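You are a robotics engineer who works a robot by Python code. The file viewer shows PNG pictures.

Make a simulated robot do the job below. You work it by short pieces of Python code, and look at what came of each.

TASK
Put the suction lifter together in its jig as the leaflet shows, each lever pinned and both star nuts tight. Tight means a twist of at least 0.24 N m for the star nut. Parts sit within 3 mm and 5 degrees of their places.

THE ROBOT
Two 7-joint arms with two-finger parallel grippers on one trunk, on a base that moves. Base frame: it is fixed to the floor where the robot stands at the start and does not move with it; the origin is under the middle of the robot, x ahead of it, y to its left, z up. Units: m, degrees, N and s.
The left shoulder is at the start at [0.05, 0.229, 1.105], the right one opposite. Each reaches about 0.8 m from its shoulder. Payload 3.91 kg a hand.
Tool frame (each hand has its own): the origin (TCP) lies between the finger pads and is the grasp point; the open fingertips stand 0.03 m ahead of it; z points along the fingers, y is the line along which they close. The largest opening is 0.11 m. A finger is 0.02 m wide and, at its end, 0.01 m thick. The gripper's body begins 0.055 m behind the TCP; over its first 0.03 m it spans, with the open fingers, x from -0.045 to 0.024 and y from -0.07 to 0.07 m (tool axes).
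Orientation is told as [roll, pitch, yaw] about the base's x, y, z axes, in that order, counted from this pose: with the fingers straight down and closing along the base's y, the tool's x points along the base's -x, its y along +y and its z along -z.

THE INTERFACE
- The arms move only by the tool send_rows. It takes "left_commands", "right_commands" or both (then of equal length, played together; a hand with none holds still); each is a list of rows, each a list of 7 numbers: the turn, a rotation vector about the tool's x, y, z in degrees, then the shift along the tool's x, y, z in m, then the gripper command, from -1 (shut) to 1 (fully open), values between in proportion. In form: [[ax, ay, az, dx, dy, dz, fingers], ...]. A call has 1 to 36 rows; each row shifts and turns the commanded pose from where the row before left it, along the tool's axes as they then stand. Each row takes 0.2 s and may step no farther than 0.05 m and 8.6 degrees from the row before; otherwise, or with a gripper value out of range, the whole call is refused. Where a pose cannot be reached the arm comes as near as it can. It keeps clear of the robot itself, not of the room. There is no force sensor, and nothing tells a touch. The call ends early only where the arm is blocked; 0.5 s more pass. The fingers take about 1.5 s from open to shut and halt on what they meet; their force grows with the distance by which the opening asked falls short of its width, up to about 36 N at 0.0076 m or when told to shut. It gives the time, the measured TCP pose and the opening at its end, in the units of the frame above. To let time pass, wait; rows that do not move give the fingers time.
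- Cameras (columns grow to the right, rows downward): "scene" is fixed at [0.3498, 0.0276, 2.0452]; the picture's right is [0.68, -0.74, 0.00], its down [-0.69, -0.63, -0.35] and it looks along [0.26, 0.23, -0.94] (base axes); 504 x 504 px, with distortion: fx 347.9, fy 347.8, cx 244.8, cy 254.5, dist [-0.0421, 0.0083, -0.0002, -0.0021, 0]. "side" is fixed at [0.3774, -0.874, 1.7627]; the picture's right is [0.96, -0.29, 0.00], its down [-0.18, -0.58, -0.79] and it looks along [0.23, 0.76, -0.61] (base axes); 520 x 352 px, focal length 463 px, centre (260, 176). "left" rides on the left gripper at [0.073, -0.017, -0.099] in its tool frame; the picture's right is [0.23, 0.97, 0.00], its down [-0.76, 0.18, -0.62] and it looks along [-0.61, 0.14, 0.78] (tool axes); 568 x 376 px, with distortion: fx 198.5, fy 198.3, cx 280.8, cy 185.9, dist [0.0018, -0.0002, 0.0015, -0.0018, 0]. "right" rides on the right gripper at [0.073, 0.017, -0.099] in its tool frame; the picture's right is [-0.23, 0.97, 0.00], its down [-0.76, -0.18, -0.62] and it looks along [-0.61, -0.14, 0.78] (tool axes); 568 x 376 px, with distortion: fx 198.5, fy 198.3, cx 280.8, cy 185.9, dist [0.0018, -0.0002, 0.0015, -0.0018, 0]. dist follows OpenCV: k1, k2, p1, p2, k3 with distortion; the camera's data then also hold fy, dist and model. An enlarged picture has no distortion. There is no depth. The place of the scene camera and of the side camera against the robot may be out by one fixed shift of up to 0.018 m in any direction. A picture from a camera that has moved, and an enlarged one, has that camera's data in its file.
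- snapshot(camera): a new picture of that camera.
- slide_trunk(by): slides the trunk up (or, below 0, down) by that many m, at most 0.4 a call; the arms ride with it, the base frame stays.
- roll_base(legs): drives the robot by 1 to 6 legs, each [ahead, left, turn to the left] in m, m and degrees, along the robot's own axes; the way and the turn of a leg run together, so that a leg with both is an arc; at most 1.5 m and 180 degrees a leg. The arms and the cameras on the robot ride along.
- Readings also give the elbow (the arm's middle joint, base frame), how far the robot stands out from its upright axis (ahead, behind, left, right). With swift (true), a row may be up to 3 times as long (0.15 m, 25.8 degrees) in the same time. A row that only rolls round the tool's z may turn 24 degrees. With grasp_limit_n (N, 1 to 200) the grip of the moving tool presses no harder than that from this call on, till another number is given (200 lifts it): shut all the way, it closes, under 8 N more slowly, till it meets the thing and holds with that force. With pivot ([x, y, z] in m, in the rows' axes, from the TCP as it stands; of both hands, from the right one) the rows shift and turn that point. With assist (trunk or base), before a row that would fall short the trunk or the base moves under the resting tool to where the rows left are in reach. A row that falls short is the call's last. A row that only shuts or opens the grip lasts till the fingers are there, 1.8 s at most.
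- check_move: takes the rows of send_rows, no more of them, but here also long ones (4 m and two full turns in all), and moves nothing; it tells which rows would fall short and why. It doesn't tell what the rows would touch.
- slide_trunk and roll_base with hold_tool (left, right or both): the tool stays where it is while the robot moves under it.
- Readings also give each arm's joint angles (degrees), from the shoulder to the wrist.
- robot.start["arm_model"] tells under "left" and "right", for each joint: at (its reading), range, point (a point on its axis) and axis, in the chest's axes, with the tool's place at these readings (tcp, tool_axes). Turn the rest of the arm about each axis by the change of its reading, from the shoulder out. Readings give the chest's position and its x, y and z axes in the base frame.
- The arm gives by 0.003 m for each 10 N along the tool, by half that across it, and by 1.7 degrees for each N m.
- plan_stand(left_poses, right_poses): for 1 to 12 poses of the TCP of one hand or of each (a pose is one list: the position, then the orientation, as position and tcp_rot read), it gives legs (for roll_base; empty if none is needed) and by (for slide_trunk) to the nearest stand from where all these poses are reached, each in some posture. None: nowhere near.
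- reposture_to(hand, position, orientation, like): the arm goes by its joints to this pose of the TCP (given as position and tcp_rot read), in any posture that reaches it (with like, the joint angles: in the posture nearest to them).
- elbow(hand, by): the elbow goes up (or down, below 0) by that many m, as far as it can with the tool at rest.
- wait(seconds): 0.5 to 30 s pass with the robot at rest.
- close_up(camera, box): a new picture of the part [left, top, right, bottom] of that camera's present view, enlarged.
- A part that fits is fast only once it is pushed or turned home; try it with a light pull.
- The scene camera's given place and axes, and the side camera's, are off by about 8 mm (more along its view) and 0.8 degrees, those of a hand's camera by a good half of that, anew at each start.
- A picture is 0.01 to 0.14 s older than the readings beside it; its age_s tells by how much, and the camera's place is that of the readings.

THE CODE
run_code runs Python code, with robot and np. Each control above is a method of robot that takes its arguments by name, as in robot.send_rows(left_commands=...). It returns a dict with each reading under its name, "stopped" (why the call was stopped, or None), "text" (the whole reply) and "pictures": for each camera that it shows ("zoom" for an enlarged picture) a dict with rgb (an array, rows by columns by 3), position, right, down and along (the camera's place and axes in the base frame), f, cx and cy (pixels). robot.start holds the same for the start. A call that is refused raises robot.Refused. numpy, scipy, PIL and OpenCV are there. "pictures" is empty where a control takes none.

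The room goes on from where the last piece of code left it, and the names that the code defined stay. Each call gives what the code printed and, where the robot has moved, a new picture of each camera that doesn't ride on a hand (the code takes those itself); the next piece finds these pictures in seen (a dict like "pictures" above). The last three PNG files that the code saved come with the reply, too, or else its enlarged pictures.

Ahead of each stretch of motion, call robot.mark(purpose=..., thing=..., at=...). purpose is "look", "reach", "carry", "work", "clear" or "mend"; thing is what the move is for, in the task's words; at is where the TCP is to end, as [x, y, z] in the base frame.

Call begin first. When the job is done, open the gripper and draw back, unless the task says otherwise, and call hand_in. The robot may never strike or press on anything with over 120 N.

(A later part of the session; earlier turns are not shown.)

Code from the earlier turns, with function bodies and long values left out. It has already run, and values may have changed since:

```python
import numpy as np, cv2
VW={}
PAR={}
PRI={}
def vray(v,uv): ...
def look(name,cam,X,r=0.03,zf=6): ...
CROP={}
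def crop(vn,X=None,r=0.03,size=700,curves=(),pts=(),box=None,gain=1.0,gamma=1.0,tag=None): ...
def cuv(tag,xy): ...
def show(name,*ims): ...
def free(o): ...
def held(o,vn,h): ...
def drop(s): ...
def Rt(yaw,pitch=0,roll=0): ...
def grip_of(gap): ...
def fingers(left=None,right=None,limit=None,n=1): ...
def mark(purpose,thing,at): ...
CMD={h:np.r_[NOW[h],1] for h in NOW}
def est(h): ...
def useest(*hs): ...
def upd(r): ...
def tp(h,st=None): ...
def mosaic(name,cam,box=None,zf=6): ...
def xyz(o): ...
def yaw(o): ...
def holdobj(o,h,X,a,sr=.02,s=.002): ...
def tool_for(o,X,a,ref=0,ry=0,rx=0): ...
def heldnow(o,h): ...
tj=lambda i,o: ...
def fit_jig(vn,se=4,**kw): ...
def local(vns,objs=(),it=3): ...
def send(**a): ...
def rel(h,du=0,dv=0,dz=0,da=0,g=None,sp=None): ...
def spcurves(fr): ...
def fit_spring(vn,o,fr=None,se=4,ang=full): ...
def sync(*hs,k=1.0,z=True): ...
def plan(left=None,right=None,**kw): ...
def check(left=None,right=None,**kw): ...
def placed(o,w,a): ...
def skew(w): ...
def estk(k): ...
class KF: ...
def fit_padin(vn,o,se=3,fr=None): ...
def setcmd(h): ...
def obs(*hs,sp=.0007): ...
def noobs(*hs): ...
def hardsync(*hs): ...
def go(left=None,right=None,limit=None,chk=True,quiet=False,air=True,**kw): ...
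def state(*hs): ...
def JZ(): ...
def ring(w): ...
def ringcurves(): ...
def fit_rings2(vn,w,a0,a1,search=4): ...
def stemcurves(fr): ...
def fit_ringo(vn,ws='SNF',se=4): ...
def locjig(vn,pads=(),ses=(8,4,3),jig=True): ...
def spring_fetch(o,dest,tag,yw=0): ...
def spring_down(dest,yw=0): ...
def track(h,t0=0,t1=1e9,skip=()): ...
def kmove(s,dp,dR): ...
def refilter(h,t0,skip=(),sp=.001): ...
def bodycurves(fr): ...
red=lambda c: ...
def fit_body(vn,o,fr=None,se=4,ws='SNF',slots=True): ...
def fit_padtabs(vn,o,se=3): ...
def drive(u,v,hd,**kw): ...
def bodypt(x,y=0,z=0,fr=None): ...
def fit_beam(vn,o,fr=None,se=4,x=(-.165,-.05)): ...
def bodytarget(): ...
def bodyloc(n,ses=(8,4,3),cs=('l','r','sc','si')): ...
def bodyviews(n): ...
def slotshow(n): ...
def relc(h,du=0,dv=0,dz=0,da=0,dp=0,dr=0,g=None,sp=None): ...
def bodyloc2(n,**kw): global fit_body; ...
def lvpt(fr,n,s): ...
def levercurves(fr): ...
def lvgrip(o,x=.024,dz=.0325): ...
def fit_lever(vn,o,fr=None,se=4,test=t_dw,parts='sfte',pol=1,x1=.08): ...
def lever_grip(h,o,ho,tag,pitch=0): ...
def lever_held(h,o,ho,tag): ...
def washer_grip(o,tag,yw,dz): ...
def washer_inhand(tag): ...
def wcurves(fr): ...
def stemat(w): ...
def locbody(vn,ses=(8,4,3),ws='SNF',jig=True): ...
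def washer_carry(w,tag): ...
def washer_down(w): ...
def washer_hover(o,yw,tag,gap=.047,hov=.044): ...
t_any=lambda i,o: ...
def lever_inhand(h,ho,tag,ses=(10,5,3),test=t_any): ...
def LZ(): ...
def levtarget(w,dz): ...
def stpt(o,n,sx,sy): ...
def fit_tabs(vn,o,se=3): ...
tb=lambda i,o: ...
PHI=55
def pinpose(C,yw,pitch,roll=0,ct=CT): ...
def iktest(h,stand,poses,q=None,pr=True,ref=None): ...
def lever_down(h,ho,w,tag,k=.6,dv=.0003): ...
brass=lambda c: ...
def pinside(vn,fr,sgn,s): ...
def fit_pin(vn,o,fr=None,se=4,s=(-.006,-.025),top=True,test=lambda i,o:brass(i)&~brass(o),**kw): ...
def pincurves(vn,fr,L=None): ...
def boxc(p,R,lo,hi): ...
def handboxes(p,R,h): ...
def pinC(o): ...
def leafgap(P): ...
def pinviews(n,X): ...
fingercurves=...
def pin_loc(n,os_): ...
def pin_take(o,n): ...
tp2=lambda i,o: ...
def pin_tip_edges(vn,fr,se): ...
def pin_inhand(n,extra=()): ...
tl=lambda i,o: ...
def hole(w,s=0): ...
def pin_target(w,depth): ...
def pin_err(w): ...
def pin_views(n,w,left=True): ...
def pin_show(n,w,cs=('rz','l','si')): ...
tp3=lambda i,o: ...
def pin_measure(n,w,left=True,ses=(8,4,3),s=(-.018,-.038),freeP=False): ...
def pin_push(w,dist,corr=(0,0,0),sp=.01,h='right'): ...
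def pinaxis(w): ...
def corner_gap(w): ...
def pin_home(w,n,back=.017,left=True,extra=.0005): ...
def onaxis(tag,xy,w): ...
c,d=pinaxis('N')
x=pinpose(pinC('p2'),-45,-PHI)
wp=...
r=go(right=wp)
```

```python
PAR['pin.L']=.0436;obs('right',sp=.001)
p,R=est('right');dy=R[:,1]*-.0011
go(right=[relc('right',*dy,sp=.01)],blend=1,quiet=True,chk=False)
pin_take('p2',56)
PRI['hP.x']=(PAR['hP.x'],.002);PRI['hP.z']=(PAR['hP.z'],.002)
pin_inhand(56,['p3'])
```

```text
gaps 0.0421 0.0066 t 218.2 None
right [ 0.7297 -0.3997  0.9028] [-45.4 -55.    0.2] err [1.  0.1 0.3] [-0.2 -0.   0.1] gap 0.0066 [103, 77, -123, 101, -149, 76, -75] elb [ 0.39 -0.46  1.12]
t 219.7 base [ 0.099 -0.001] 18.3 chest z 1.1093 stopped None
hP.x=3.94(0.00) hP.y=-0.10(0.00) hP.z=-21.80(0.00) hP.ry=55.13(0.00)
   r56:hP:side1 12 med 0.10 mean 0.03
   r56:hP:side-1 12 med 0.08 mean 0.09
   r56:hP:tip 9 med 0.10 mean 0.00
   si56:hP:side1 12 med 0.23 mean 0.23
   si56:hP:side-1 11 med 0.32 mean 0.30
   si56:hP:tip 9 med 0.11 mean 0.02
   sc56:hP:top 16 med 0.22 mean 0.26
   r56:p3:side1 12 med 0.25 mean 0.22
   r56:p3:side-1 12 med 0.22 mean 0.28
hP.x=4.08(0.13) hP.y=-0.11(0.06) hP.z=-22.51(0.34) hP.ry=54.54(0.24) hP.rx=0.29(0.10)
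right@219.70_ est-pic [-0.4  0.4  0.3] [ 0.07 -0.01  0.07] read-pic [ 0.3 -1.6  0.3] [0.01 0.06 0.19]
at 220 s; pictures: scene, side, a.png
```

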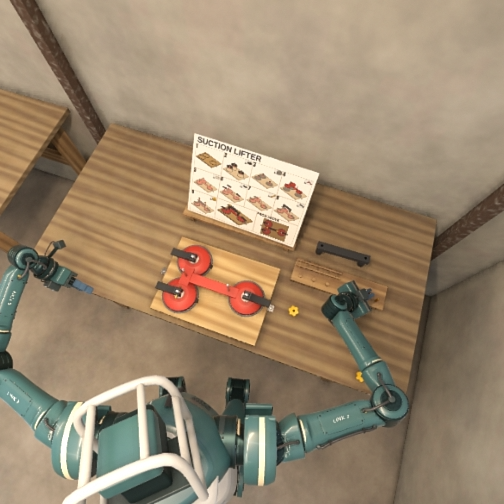

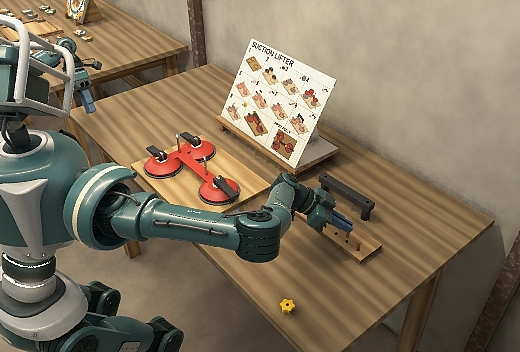

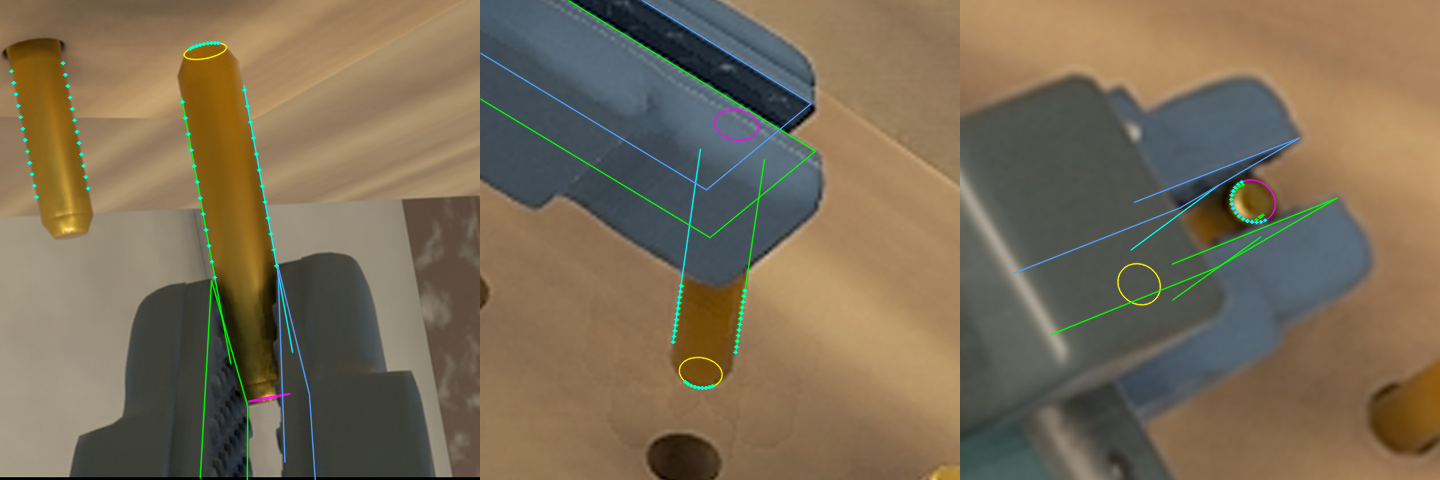

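```python
t=pin_target('S',-.005);print(t);mark('carry','pin',t)
wp=[[.70,-.36,.955,-55,-45,0],[.60,-.19,.985,-115,0,0],[t[0]-.004,-.06,.96,-172,30,0],[t[0]-.006,t[1],.93,*t[3:]],[t[0]-.006,t[1],t[2]+.003,None,None,None,None,.08],list(t)+[None,.015]]
r=go(right=wp)
if r:
    pin_views(57,'S');drop(':hP');pin_measure(57,'S',left=False,s=None)
    locbody('l57',ws='SN');c,d=pinaxis('S')
    show('a.png',*[crop(k+'57',c-d*.012,.03,480,curves=pincurves(k+'57',held('hP',k+'57','right'))+levercurves(free('LS'))[2::3]+stemcurves(free('pS'))[2:3],gamma=.7) for k in('rz','l','sc')])
```

```text
[   0.5284   -0.0177    0.9005 -180.299    35.4598    0.    ]
right [ 0.5272 -0.019   0.9017] [-179.9   35.5    0.2] err [-1.2 -1.3  1.3] [0.4 0.  0.2] gap 0.0066 [96, 39, -108, 135, -128, 93, 117] elb [ 0.52 -0.29  1.13]
t 225.6 base [ 0.099 -0.001] 18.3 chest z 1.1069 stopped None
   r57:B:rimSt 38 med 2.36 mean -1.97
right [ 0.5271 -0.0192  0.9008] [-180.    35.4    0.1] err [-0.7 -0.9 -0.2] [ 0.2 -0.1  0.1] gap 0.0066 [96, 39, -108, 135, -128, 93, 117] elb [ 0.52 -0.29  1.13]
t 225.6 base [ 0.099 -0.001] 18.3 chest z 1.1069 stopped None
lever-stem [ 0.89 -0.67  0.  ]
tip depth -6.99  dv -1.35 dz 0.44 | yaw 0.23 pitch(up) -0.08
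rms 0.52
at 226 s; pictures: scene, side, a.png
```

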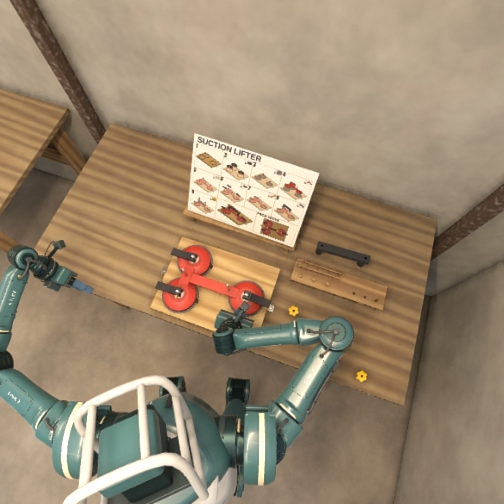

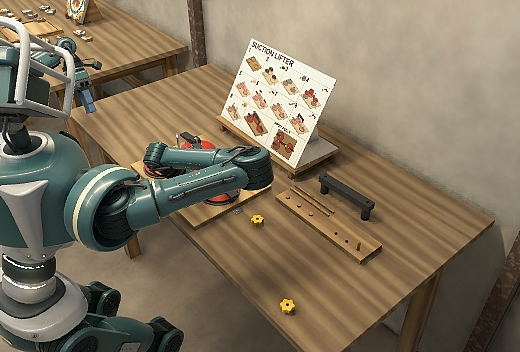

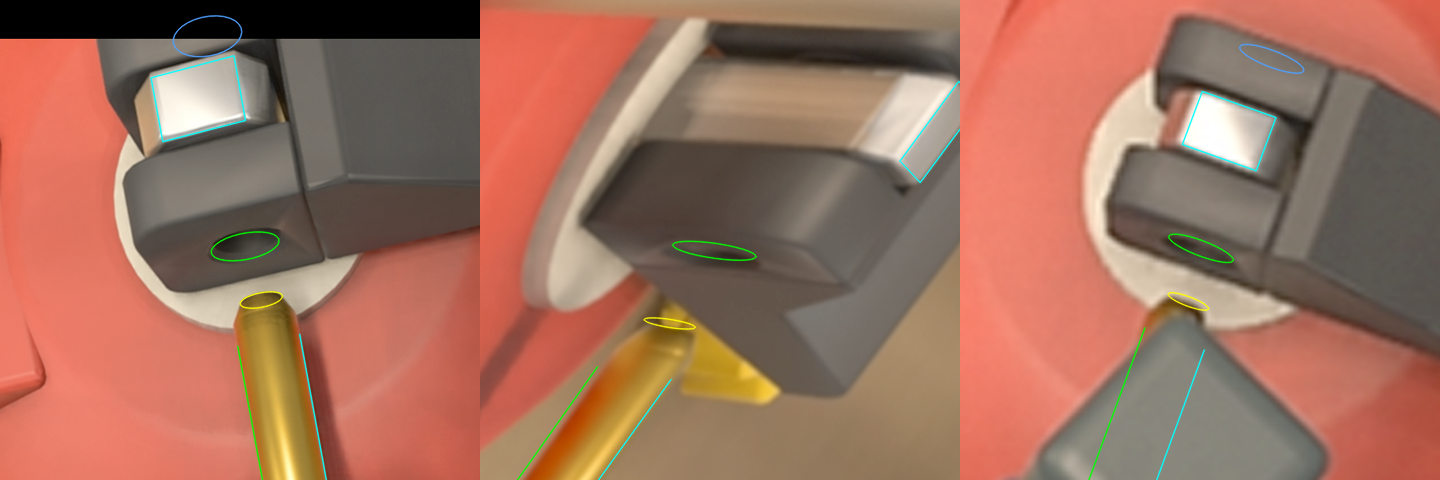

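```python
obs('right',sp=.001);mark('work','pin',pin_target('S',.027))
pin_push('S',.0125,(0,.0011,-.0002))
pin_views(58,'S',False);e,dep=pin_measure(58,'S',left=False,s=None);pin_show(58,'S',('rz',))
```

```text
r58:B:rimSt 42 med 2.35 mean -2.11
right [ 0.5403 -0.0171  0.9003] [-180.    35.4    0.1] err [ 0.1  0.3 -0.1] [ 0.2 -0.   0.1] gap 0.0066 [96, 39, -107, 132, -128, 91, 115] elb [ 0.51 -0.3   1.13]
t 227.4 base [ 0.099 -0.001] 18.3 chest z 1.1069 stopped None
lever-stem [ 1.09  0.7  -0.09]
tip depth 6.02  dv 0.49 dz -0.00 | yaw 0.24 pitch(up) -0.05
at 227 s; pictures: scene, side, a.png
```

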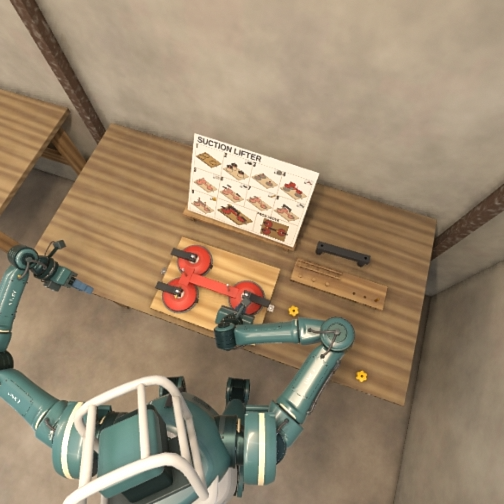

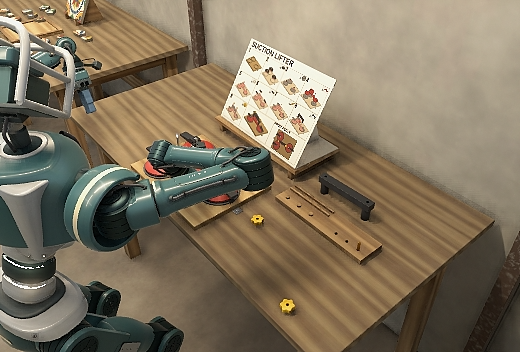

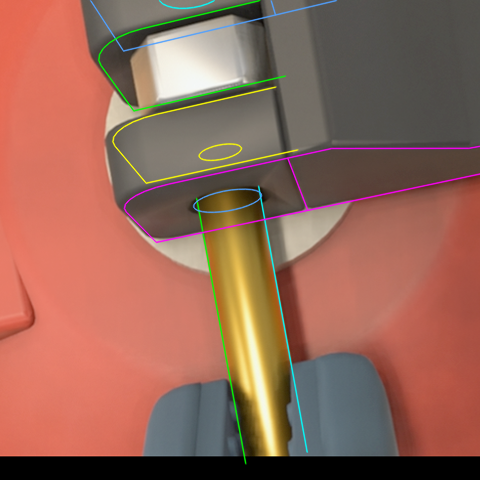

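```python
print(yaw('LS'))
pin_push('S',.0105,(0,-.0005,0))
pin_views(59,'S',False);e,dep=pin_measure(59,'S',left=False,s=None);print(yaw('LS'));pin_show(59,'S',('rz',))
```

```text
-91.21975764865364
   r59:B:rimSt 46 med 2.23 mean -1.93
right [ 0.5502 -0.0182  0.9002] [-180.    35.3    0. ] err [-0.5 -0.2 -0.2] [ 0.3 -0.1  0. ] gap 0.0066 [96, 40, -107, 131, -129, 90, 113] elb [ 0.51 -0.3   1.13]
t 229.1 base [ 0.099 -0.001] 18.3 chest z 1.1069 stopped None
lever-stem [ 1.22  0.27 -0.1 ]
tip depth 15.77  dv -0.30 dz -0.19 | yaw 0.33 pitch(up) -0.15
-90.57072465791671
at 229 s; pictures: scene, side, a.png
```

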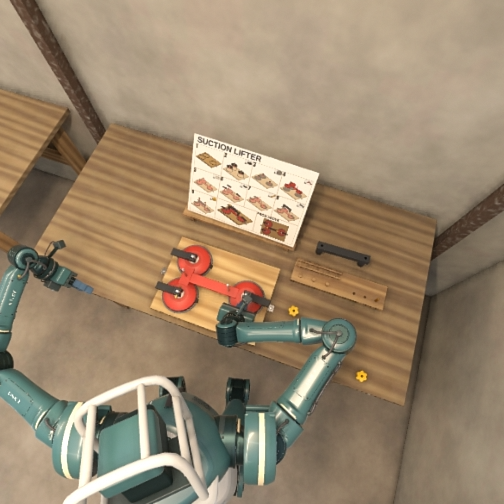

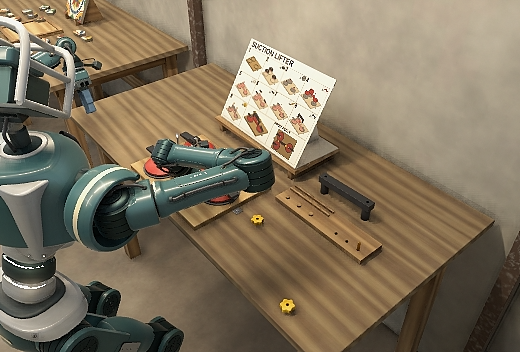

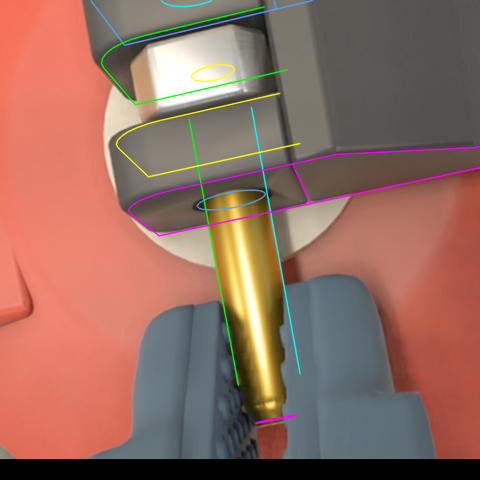

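```python
def pin_home(w,n,back=.0185,left=True,extra=.0015):
    c,d=pinaxis(w);g0,e0=corner_gap(w);print('corner gap',g0,e0)
    cc=lambda:CMD['right'][:3]+Rt(*CMD['right'][3:6])@[.0097,0,.03]-c
    cg=-(cc()@d)-PAR['lv.w'];dz=-cc()[2]-.0003
    fingers(right=grip_of(.015))
    go(right=[relc('right',*(-d*(back+g0-cg)+[0,0,dz]),sp=.04)],blend=1,air=False,quiet=True,chk=False)
    mosaic('tmpb','right',[220,60,360,220],5)
    fingers(right=-1);cg=-(cc()@d)-PAR['lv.w']
    go(right=[relc('right',*(d*(cg-.0088+extra)),sp=.012)],blend=1,air=False,quiet=True,chk=False)
    pin_views(n,w,left);pin_measure(n,w,left=False,s=None);print('corner gap',corner_gap(w))
    show('a.png',crop('tmpb',c-d*.01,.035,400,gamma=.7),crop('r%d'%n,c,.035,400,gamma=.7),crop('sc%d'%n,c,.03,400,gamma=.7),*([crop('l%d'%n,c,.04,400,gamma=.7)] if left else[]))
pin_push('S',.0115,(0,.0001,0),sp=.012)
pin_views(60,'S',False);e,dep=pin_measure(60,'S',left=False,s=None)
if dep>.024: pin_home('S',61)
else: pin_show(60,'S',('rz',))
```

```text
r60:B:rimSt 36 med 2.08 mean -1.77
right [ 0.5615 -0.018   0.9006] [-180.    35.2    0.1] err [-0.7 -0.   0.2] [ 0.3 -0.3  0.1] gap 0.0066 [96, 41, -107, 129, -128, 88, 110] elb [ 0.51 -0.3   1.13]
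t 230.6 base [ 0.099 -0.001] 18.3 chest z 1.1068 stopped None
lever-stem [1.38 0.47 0.15]
tip depth 26.86  dv -0.10 dz 0.04 | yaw 0.29 pitch(up) -0.28
corner gap 0.0011561605301139404 [-0.     -0.0003  0.0021]
gaps 0.0421 0.0143 t 231.2 None
gaps 0.0421 0.0 t 232.9 None
   r61:B:rimSt 34 med 1.71 mean -1.44
right [ 0.5552 -0.0173  0.898 ] [-180.    35.2    0.1] err [-0.1  0.6 -0.1] [ 0.2 -0.2  0.1] gap 0.0000 [94, 40, -108, 130, -130, 89, 112] elb [ 0.52 -0.3   1.13]
t 234.6 base [ 0.099 -0.001] 18.3 chest z 1.1138 stopped None
lever-stem [1.48 0.41 0.09]
tip depth 20.47  dv 0.46 dz -2.50 | yaw 0.20 pitch(up) -0.22
corner gap (np.float64(0.007545117106596484), array([ 0.    ,  0.0003, -0.0005]))
at 235 s; pictures: scene, side, a.png
```

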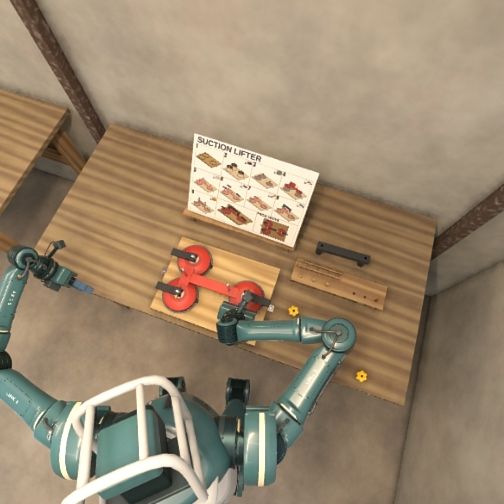

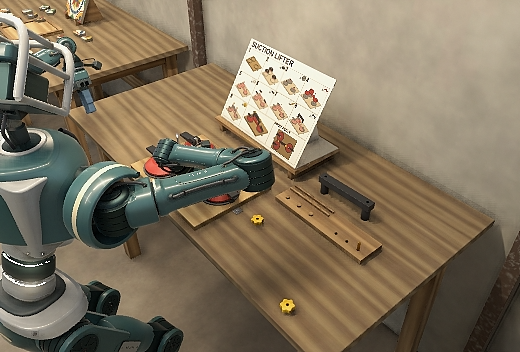

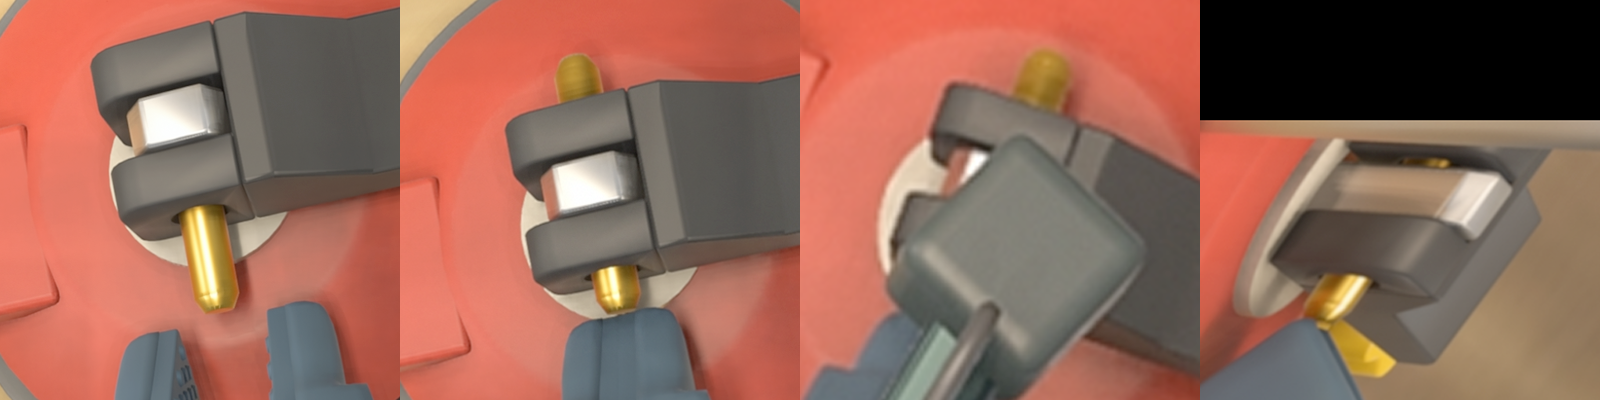

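```python
c,d=pinaxis('S');look('rz61b','right',c,.04,6)
show('a.png',crop('rz61b',c,.03,750,gamma=.7,curves=stemcurves(free('pS'))[2:3]+[np.array([xyz('pS')+[0,0,PAR['st.hz']]+d*s for s in(-.022,.022)])],tag='A'),crop('sc61',c,.03,750,gamma=.7,curves=[np.array([xyz('pS')+[0,0,PAR['st.hz']]+d*s for s in(-.022,.022)])],tag='B'))
```

```text
at 235 s; pictures: a.png
```

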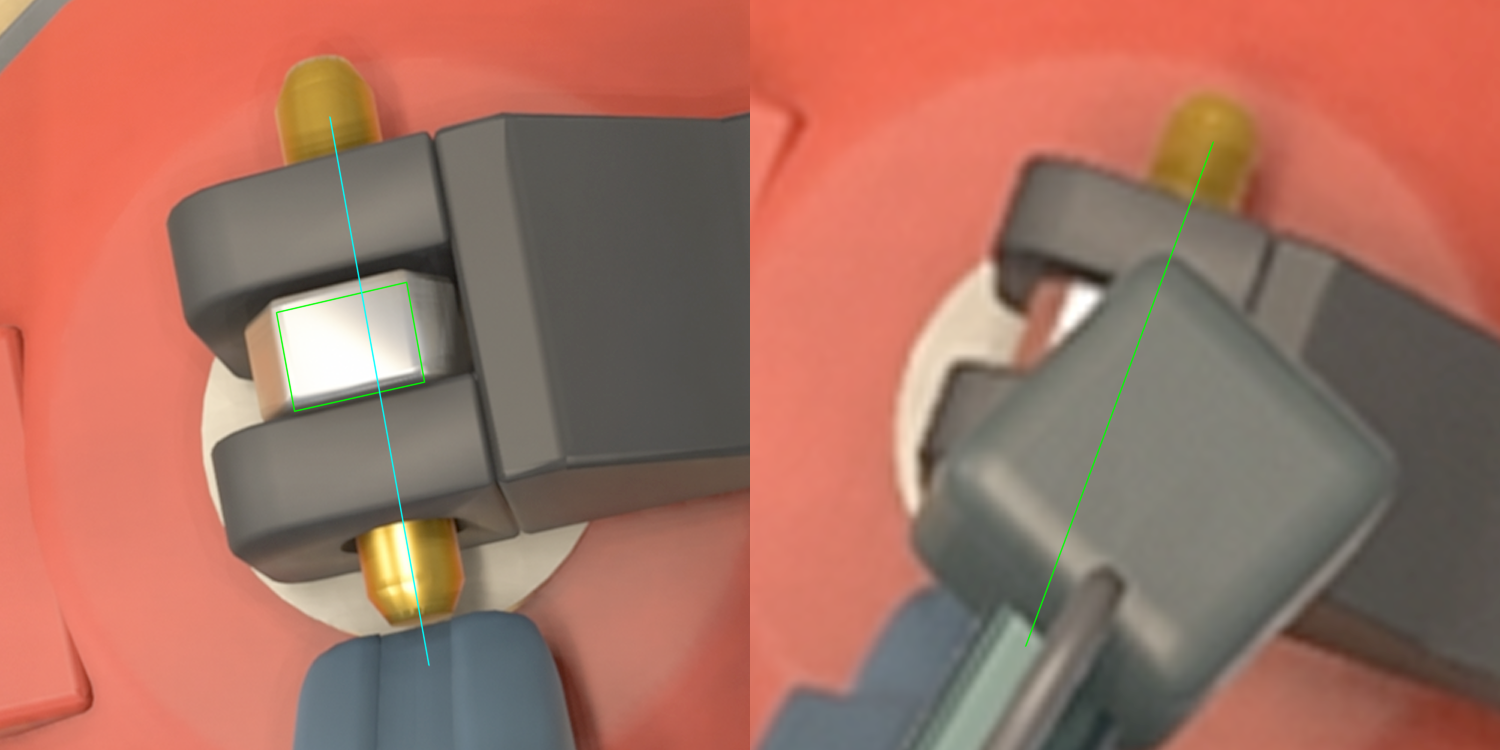

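```python
PAR['pS.x']+=.0004
mark('mend','pin',[*(CMD['right'][:3]+d*.003)])
fingers(right=grip_of(.015))
go(right=[relc('right',*(d*.0063+[0,-.0003,.002]),sp=.015)],blend=1,air=False,quiet=True,chk=False)
fingers(right=-1,limit=15)
look('rz62','right',c,.04,6);print(corner_gap('S'))
go(right=[relc('right',*(-d*.0028),sp=.008)],blend=1,air=False,quiet=True,chk=False)
pin_views(63,'S',False);pin_measure(63,'S',left=False,s=None);print(corner_gap('S'));look('rz63','right',c,.04,6)
def axline(w): c,d=pinaxis(w);return [np.array([xyz('p'+w)+[0,0,PAR['st.hz']]+d*s for s in(-.022,.022)])]
show('a.png',crop('rz62',c,.03,600,gamma=.7),crop('rz63',c,.03,600,gamma=.7,curves=stemcurves(free('pS'))[2:3]+axline('S')))
```

```text
gaps 0.0421 0.0149 t 235.1 None
gaps 0.0421 0.0066 t 237.2 None
(np.float64(0.0004958073930256823), array([0.    , 0.0011, 0.0029]))
   r63:B:rimSt 31 med 1.83 mean -1.51
right [ 0.5593 -0.0177  0.9009] [-180.    35.2    0.1] err [0.5 0.6 0.8] [ 0.2 -0.3  0.1] gap 0.0066 [95, 41, -107, 129, -130, 89, 111] elb [ 0.52 -0.3   1.13]
t 238.3 base [ 0.099 -0.001] 18.3 chest z 1.1138 stopped None
lever-stem [0.95 0.43 0.16]
tip depth 24.65  dv 0.16 dz 0.30 | yaw 0.24 pitch(up) -0.29
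(np.float64(0.0033680578305259595), array([0.    , 0.    , 0.0023]))
at 238 s; pictures: scene, side, a.png
```

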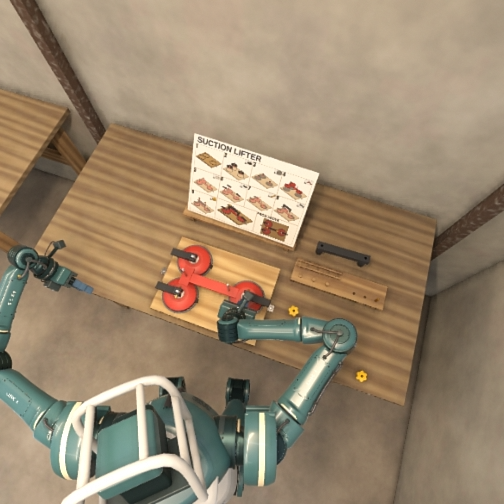

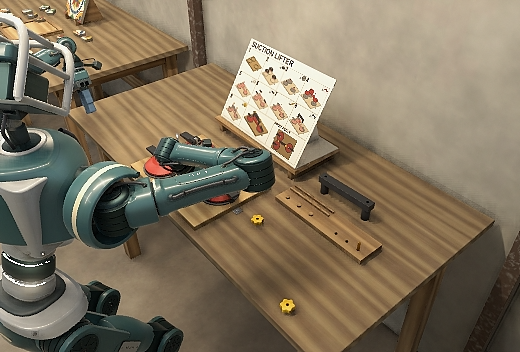

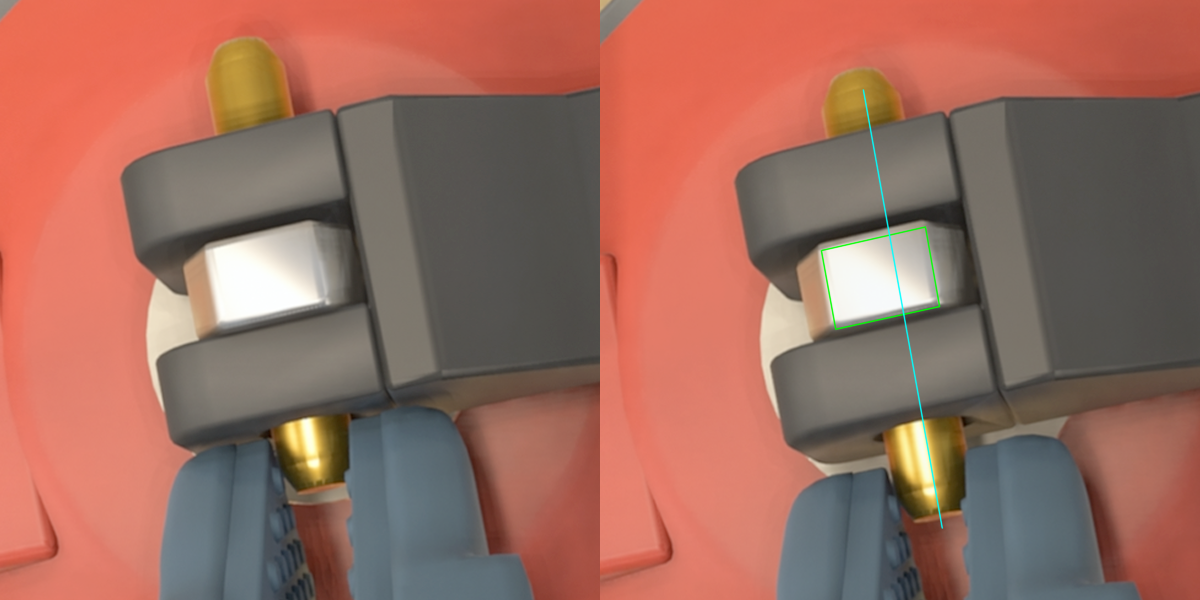

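```python
mark('clear','pin',[.54,-.018,.92]);fingers(right=grip_of(.016))
x=pinpose(pinC('p3')+[0,-.0006,0],-45,-PHI);mark('reach','pin',x)
wp=[relc('right',*(-d*.014+[0,0,.002]),sp=.04),[.535,-.04,.95,-175,30,0,grip_of(.022)],[.60,-.2,.985,-110,-5,0],[x[0]-.03,x[1]+.04,.945,-45,-PHI,0],[x[0],x[1],x[2]+.03,-45,-PHI,0],list(x)+[None,.04]]
r=go(right=wp)
if r:
    pinviews(64,xyz('p3')-[0,0,.01]);pin_loc(64,['p3']);mosaic('sc64j','scene',[150,235,290,335])
    show('a.png',*[crop(vn,xyz('p3')-[0,0,.01],.03,400,curves=pincurves(vn,free('p3'))[:3]+fingercurves(vn,'right'),gamma=.8) for vn in('r64','sc64')],crop('sc64j',hole('S'),.03,400,gamma=.7,curves=axline('S')),crop('sc64j',hole('N'),.03,400,gamma=.7,curves=axline('N')))
```

```text
gaps 0.0421 0.0154 t 238.8 None
right [ 0.7304 -0.4404  0.8758] [-45.  -55.1   0.1] err [ 0.6 -0.2  2. ] [ 0.  -0.1  0.1] gap 0.0214 [98, 80, -123, 96, -152, 67, -74] elb [ 0.39 -0.46  1.11]
t 245.3 base [ 0.099 -0.001] 18.3 chest z 1.1138 stopped None
pin top in tool [ 0.19 -0.41 23.68] wanted [-1.74  0.   22.83]
at 245 s; pictures: scene, side, a.png
```

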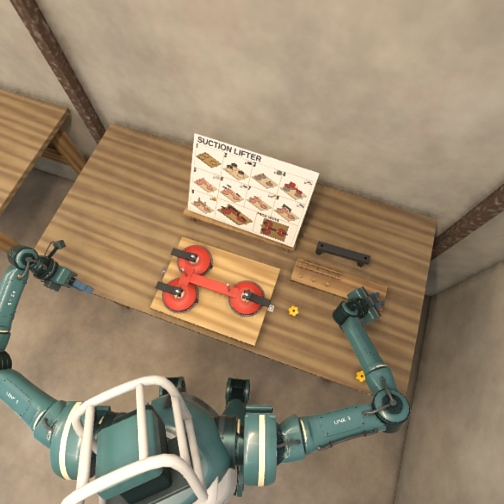

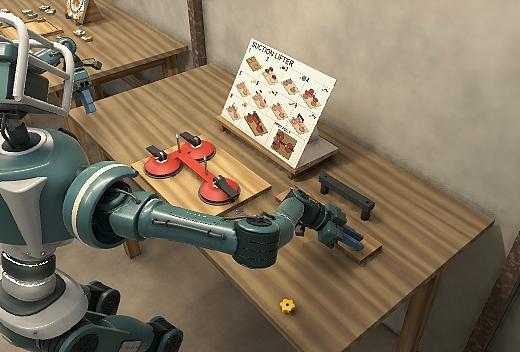

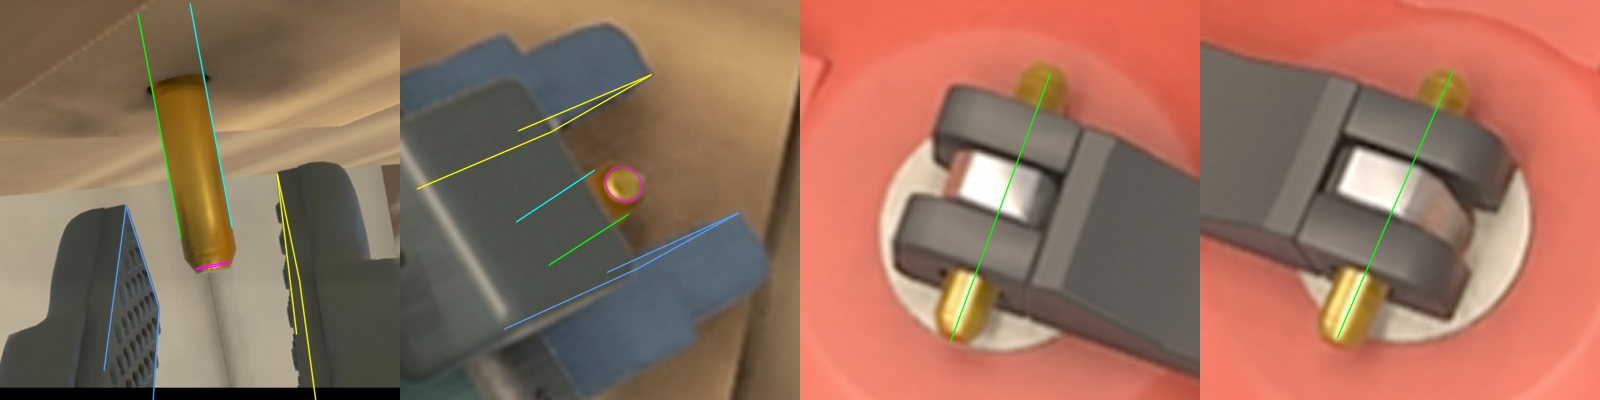

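```python
obs('right',sp=.001)
go(right=[relc('right',-.0009,.0005,-.002,sp=.01)],blend=1,quiet=True,chk=False)
pin_take('p3',65)
PRI['hP.x']=(PAR['hP.x'],.002);PRI['hP.z']=(PAR['hP.z'],.002)
pin_inhand(65)
stE=(.26,.08,20,1.11)
iktest('right',stE,[[.70,-.10,1.0,0,0],[.74,.15,.97,0,30],list(pin_target('F',-.011)),list(pin_target('F',.027))],q=np.radians([105,75,-95,120,-80,95,-110]),ref=0)
```

```text
gaps 0.0421 0.0065 t 247.0 None
right [ 0.7301 -0.4403  0.9031] [-45.2 -55.1   0.2] err [ 0.8 -1.   0. ] [-0.2 -0.1  0.2] gap 0.0065 [101, 82, -121, 98, -150, 70, -79] elb [ 0.38 -0.47  1.11]
t 248.7 base [ 0.099 -0.001] 18.3 chest z 1.1138 stopped None
hP.x=2.40(0.00) hP.y=-0.10(0.00) hP.z=-23.08(0.00) hP.ry=55.10(0.00)
   r65:hP:side1 12 med 0.12 mean 0.12
   r65:hP:side-1 12 med 0.14 mean 0.15
   si65:hP:side1 12 med 0.26 mean 0.27
   si65:hP:side-1 12 med 0.28 mean 0.27
   si65:hP:tip 9 med 0.07 mean -0.03
   sc65:hP:top 16 med 0.19 mean 0.23
   r65:hP:tip 9 med 0.14 mean 0.06
hP.x=2.46(0.14) hP.y=-0.01(0.07) hP.z=-22.77(0.38) hP.ry=54.67(0.26) hP.rx=0.33(0.10)
right@248.70_ est-pic [-0.3  1.5 -0.9] [0.05 0.11 0.03] read-pic [ 1.6  2.  -0.5] [0.07 0.21 0.09]
[ 0.7 -0.1  1.   0.   0.   0. ] e 0/0 [ 107   76  -93  123  -79  100 -112] elb [ 0.57 -0.37  1.14] wr(chest) [ 0.35 -0.32  0.08]
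[ 0.74  0.15  0.97  0.   30.    0.  ] e 0/0 [  98   23  -99   69  -53   99 -113] elb [ 0.69 -0.12  1.15] wr(chest) [ 0.56 -0.13  0.02]
[ 0.74  0.21  0.9   0.18 35.33 -0.  ] e 0/0 [  88    8 -100   48  -54  100 -121] elb [ 0.68 -0.04  1.1 ] wr(chest) [ 0.6  -0.08 -0.06]
[ 0.71  0.21  0.9   0.18 35.33 -0.  ] e 0/0 [  89   13  -99   62  -54   95 -113] elb [ 0.69 -0.06  1.1 ] wr(chest) [ 0.57 -0.07 -0.06]
at 249 s; pictures: scene, side, a.png
```

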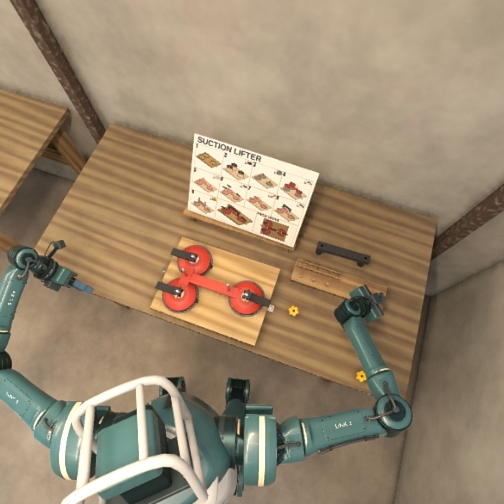

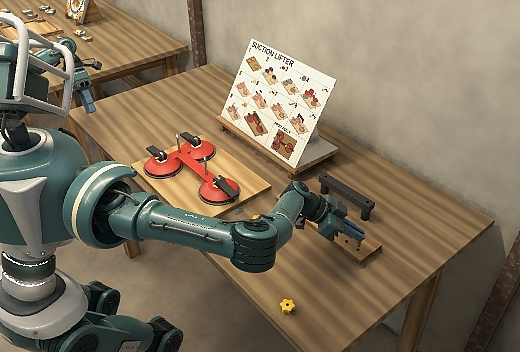

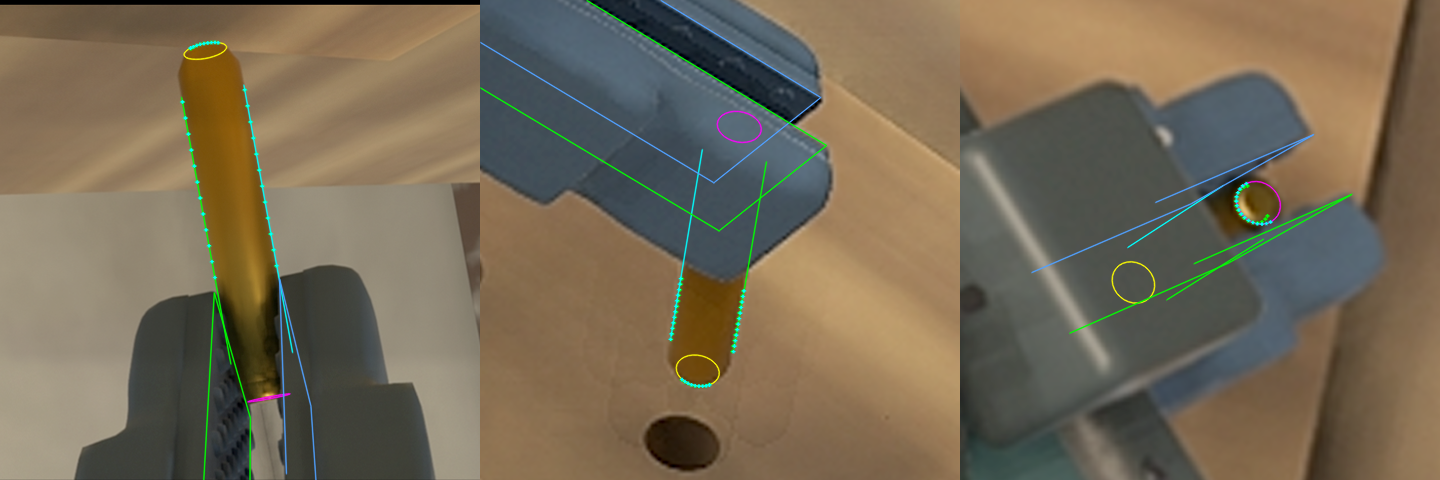

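```python
t=pin_target('F',-.005);mark('carry','pin',t)
go(right=[[.69,-.39,.96,-35,-40,0],[.55,-.19,1.0,-2,0,0]],quiet=True)
r=drive(.255,.08,20)
wp=[[.72,.08,1.0,0,20,0],[t[0]+.004,.19,.965,0,33,0],[t[0]+.004,t[1],.93,*t[3:]],[t[0]+.004,t[1],t[2]+.003,None,None,None,None,.06],list(t)+[None,.015]]
X,_=plan(right=wp);lg=min(leafgap(b).min() for q in X['right'] for b in handboxes(q[:3],Rt(*q[3:6]),'right'));print('leaflet gap',lg)
if not r['stopped'] and lg>.012:
    r=go(right=wp)
    if r:
        pin_views(66,'F',False);drop(':hP');pin_measure(66,'F',left=False,s=None);c,d=pinaxis('F')
        show('a.png',*[crop(k+'66',c-d*.012,.035,480,curves=pincurves(k+'66',held('hP',k+'66','right'))+levercurves(free('LF'))[2::3]+stemcurves(free('pF'))[2:3],gamma=.7) for k in('rz','si','sc')])
```

```text
left [0.5658 0.5643 1.0012] [180.1  -0.4  29.9] err [0. 0. 0.] [0. 0. 0.] gap 0.0421 [83, 64, -69, 81, -65, 104, 4] elb [0.28 0.62 1.09]
right [ 0.7116 -0.0958  0.9989] [-0.2 -0.1 -0.2] err [0. 0. 0.] [0. 0. 0.] gap 0.0065 [118, 74, -105, 120, -78, 97, -114] elb [ 0.57 -0.36  1.15]
t 253.2 base [0.258 0.08 ] 20.0 chest z 1.1055 stopped None
leaflet gap 0.022579507097398848
right [0.738  0.2075 0.9005] [ 0.1 35.1 -0.2] err [-1.   0.6  0.8] [-0.1 -0.2 -0.2] gap 0.0065 [90, 10, -101, 51, -53, 99, -120] elb [ 0.69 -0.04  1.1 ]
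t 256.5 base [0.259 0.081] 20.0 chest z 1.106 stopped None
   r66:ringo2Ft 37 med 2.29 mean 1.63
right [0.7386 0.2075 0.8998] [ 0.1 35.2 -0.2] err [ 0.3  0.3 -0.3] [-0.1 -0.  -0.1] gap 0.0065 [90, 10, -101, 51, -53, 99, -120] elb [ 0.69 -0.04  1.1 ]
t 256.5 base [0.259 0.081] 20.0 chest z 1.106 stopped None
lever-stem [-0.88  0.24 -0.26]
tip depth -4.83  dv 0.40 dz 0.25 | yaw 0.04 pitch(up) -0.13
at 257 s; pictures: scene, side, a.png
```

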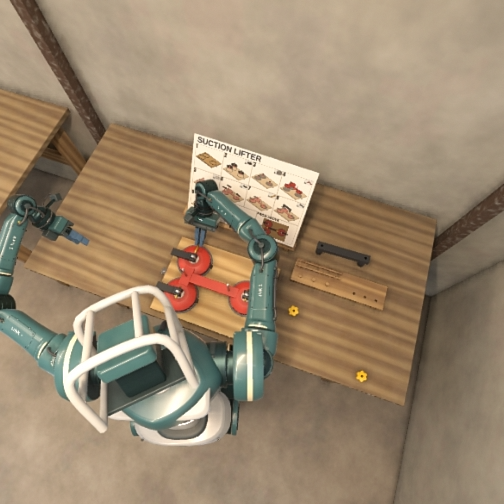

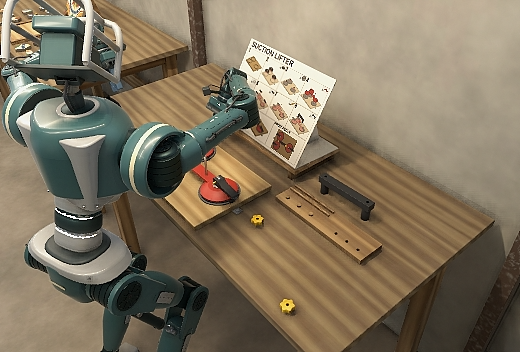

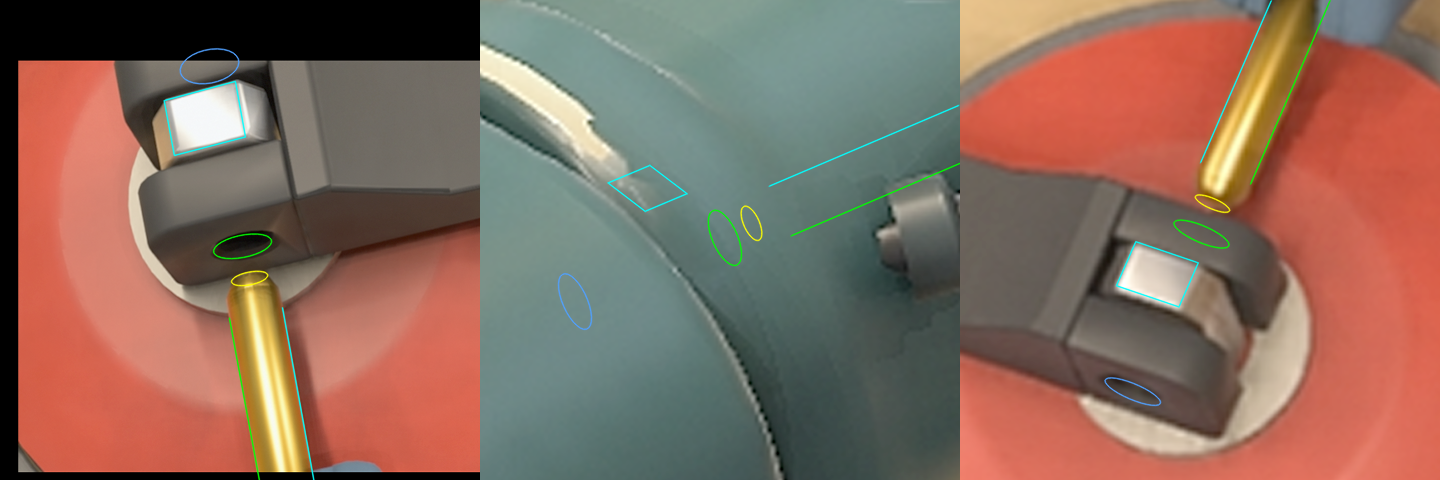

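```python
obs('right',sp=.001);mark('work','pin',pin_target('F',.027))
pin_push('F',.011,(0,-.0002,-.0001))
pin_views(67,'F',False);e,dep=pin_measure(67,'F',left=False,s=None);print(yaw('LF'));pin_show(67,'F',('rz','sc'))
```

```text
r67:B:rimFt 40 med 1.42 mean -1.30
right [0.7291 0.2078 0.899 ] [ 0.1 35.1 -0.2] err [ 1.4  0.7 -0.6] [-0.1 -0.1 -0.2] gap 0.0065 [89, 11, -101, 54, -53, 98, -118] elb [ 0.69 -0.05  1.1 ]
t 258.4 base [0.259 0.081] 20.0 chest z 1.1091 stopped None
lever-stem [-1.14  0.27 -0.05]
tip depth 4.40  dv 0.59 dz -0.71 | yaw 0.04 pitch(up) -0.20
89.83122696417013
at 258 s; pictures: scene, side, a.png
```

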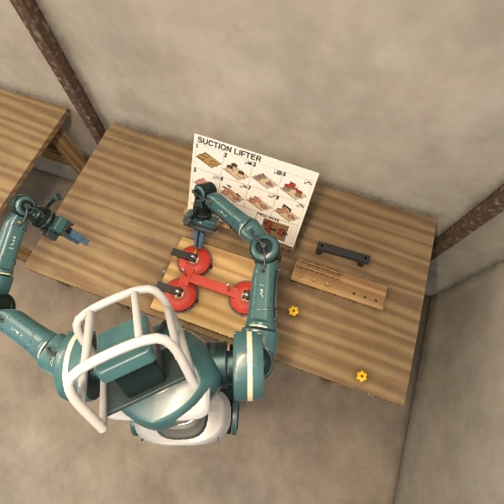

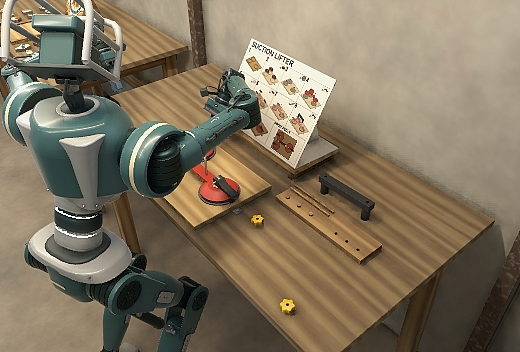

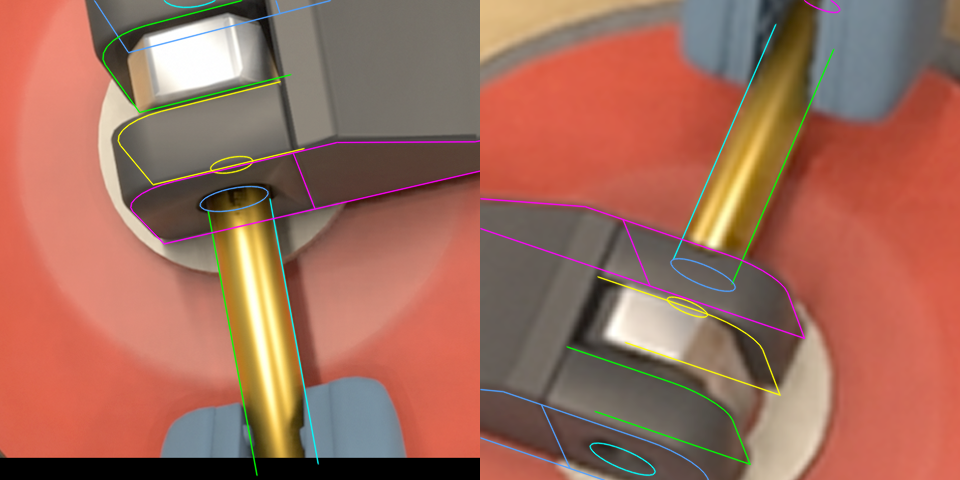

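```python
pin_push('F',.0105,(0,-.0005,.0006))
pin_views(68,'F',False);e,dep=pin_measure(68,'F',left=False,s=None);print(yaw('LF'));pin_show(68,'F',('rz','sc'))
```

```text
r68:B:rimFt 46 med 1.60 mean -1.41
right [0.7182 0.2071 0.9003] [ 0.1 35.1 -0.2] err [1.  0.5 0.1] [-0.1 -0.2 -0.2] gap 0.0065 [90, 12, -102, 58, -52, 95, -116] elb [ 0.68 -0.05  1.11]
t 260.3 base [0.259 0.081] 20.0 chest z 1.1147 stopped None
lever-stem [-1.02 -0.38  0.09]
tip depth 15.36  dv -0.02 dz 0.39 | yaw 0.06 pitch(up) -0.27
89.85651777992092
at 260 s; pictures: scene, side, a.png
```

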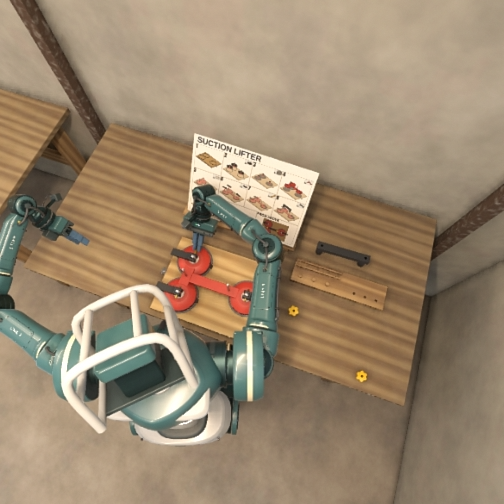

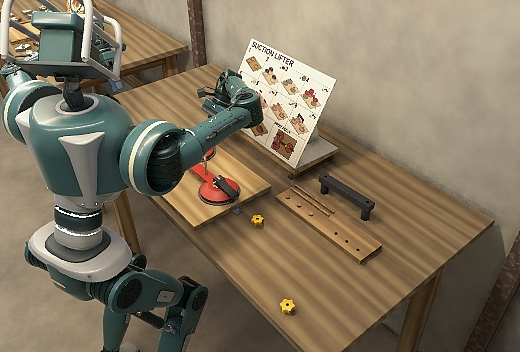

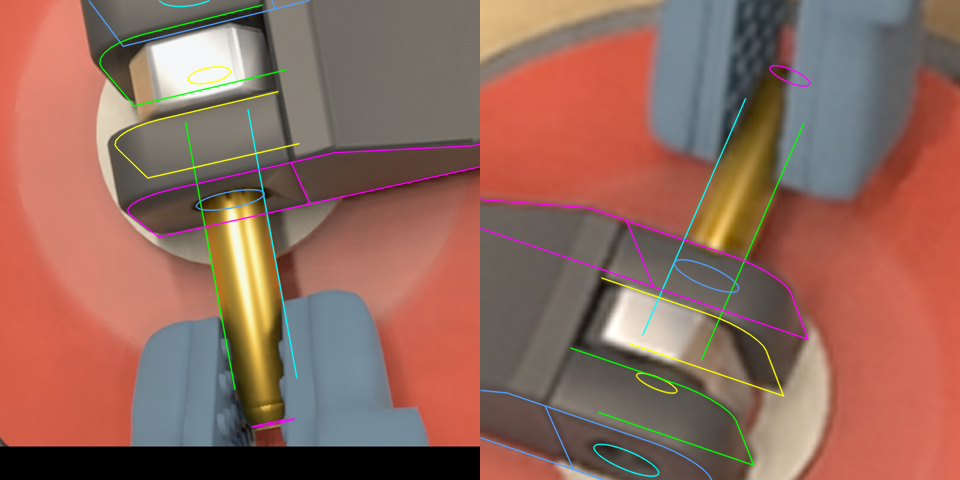

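```python
import inspect
state('right'); state('left')
```

```text
right [0.7182 0.2071 0.9003] [ 0.1 35.1 -0.2] err [1.  0.5 0.1] [-0.1 -0.2 -0.2] gap 0.0065 [90, 12, -102, 58, -52, 95, -116] elb [ 0.68 -0.05  1.11]
t 260.3 base [0.259 0.081] 20.0 chest z 1.1147 stopped None
left [0.5673 0.5633 0.9996] [180.1  -0.3  29.9] err [ 1.5 -1.  -1.6] [-0.   0.   0.1] gap 0.0421 [81, 64, -68, 82, -65, 104, 4] elb [0.28 0.62 1.1 ]
t 260.3 base [0.259 0.081] 20.0 chest z 1.1147 stopped None
at 260 s; pictures: none, as the robot has not moved
```

```python
print(corner_gap('F'))
mark('work','pin',(0.706,0.2071,0.9003))
pin_push('F',.0122,sp=.012)
pin_views(69,'F',False); pin_measure(69,'F',left=False,s=None); print(corner_gap('F'))
c,d=pinaxis('F')
show('a.png',crop('r69',c,.035,480,curves=axline('F'),gamma=.7),crop('sc69',c,.03,480,curves=axline('F'),gamma=.7),crop('si69',c,.03,480,curves=axline('F'),gamma=.7))
```

```text
(np.float64(0.014135511823528868), array([-0.    , -0.    ,  0.0017]))
   r69:B:rimFt 46 med 1.16 mean -0.99
right [0.7077 0.2066 0.8995] [ 0.1 35.2 -0.2] err [ 2.7 -0.  -0.7] [-0.1 -0.1 -0.1] gap 0.0065 [90, 13, -102, 62, -52, 94, -114] elb [ 0.69 -0.06  1.11]
t 262.4 base [0.259 0.081] 20.0 chest z 1.1146 stopped None
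lever-stem [-0.97 -0.5   0.04]
tip depth 25.99  dv -0.43 dz -0.24 | yaw 0.01 pitch(up) -0.17
(np.float64(0.0035068930267451812), array([-0.    , -0.0005,  0.001 ]))
at 262 s; pictures: scene, side, a.png
```

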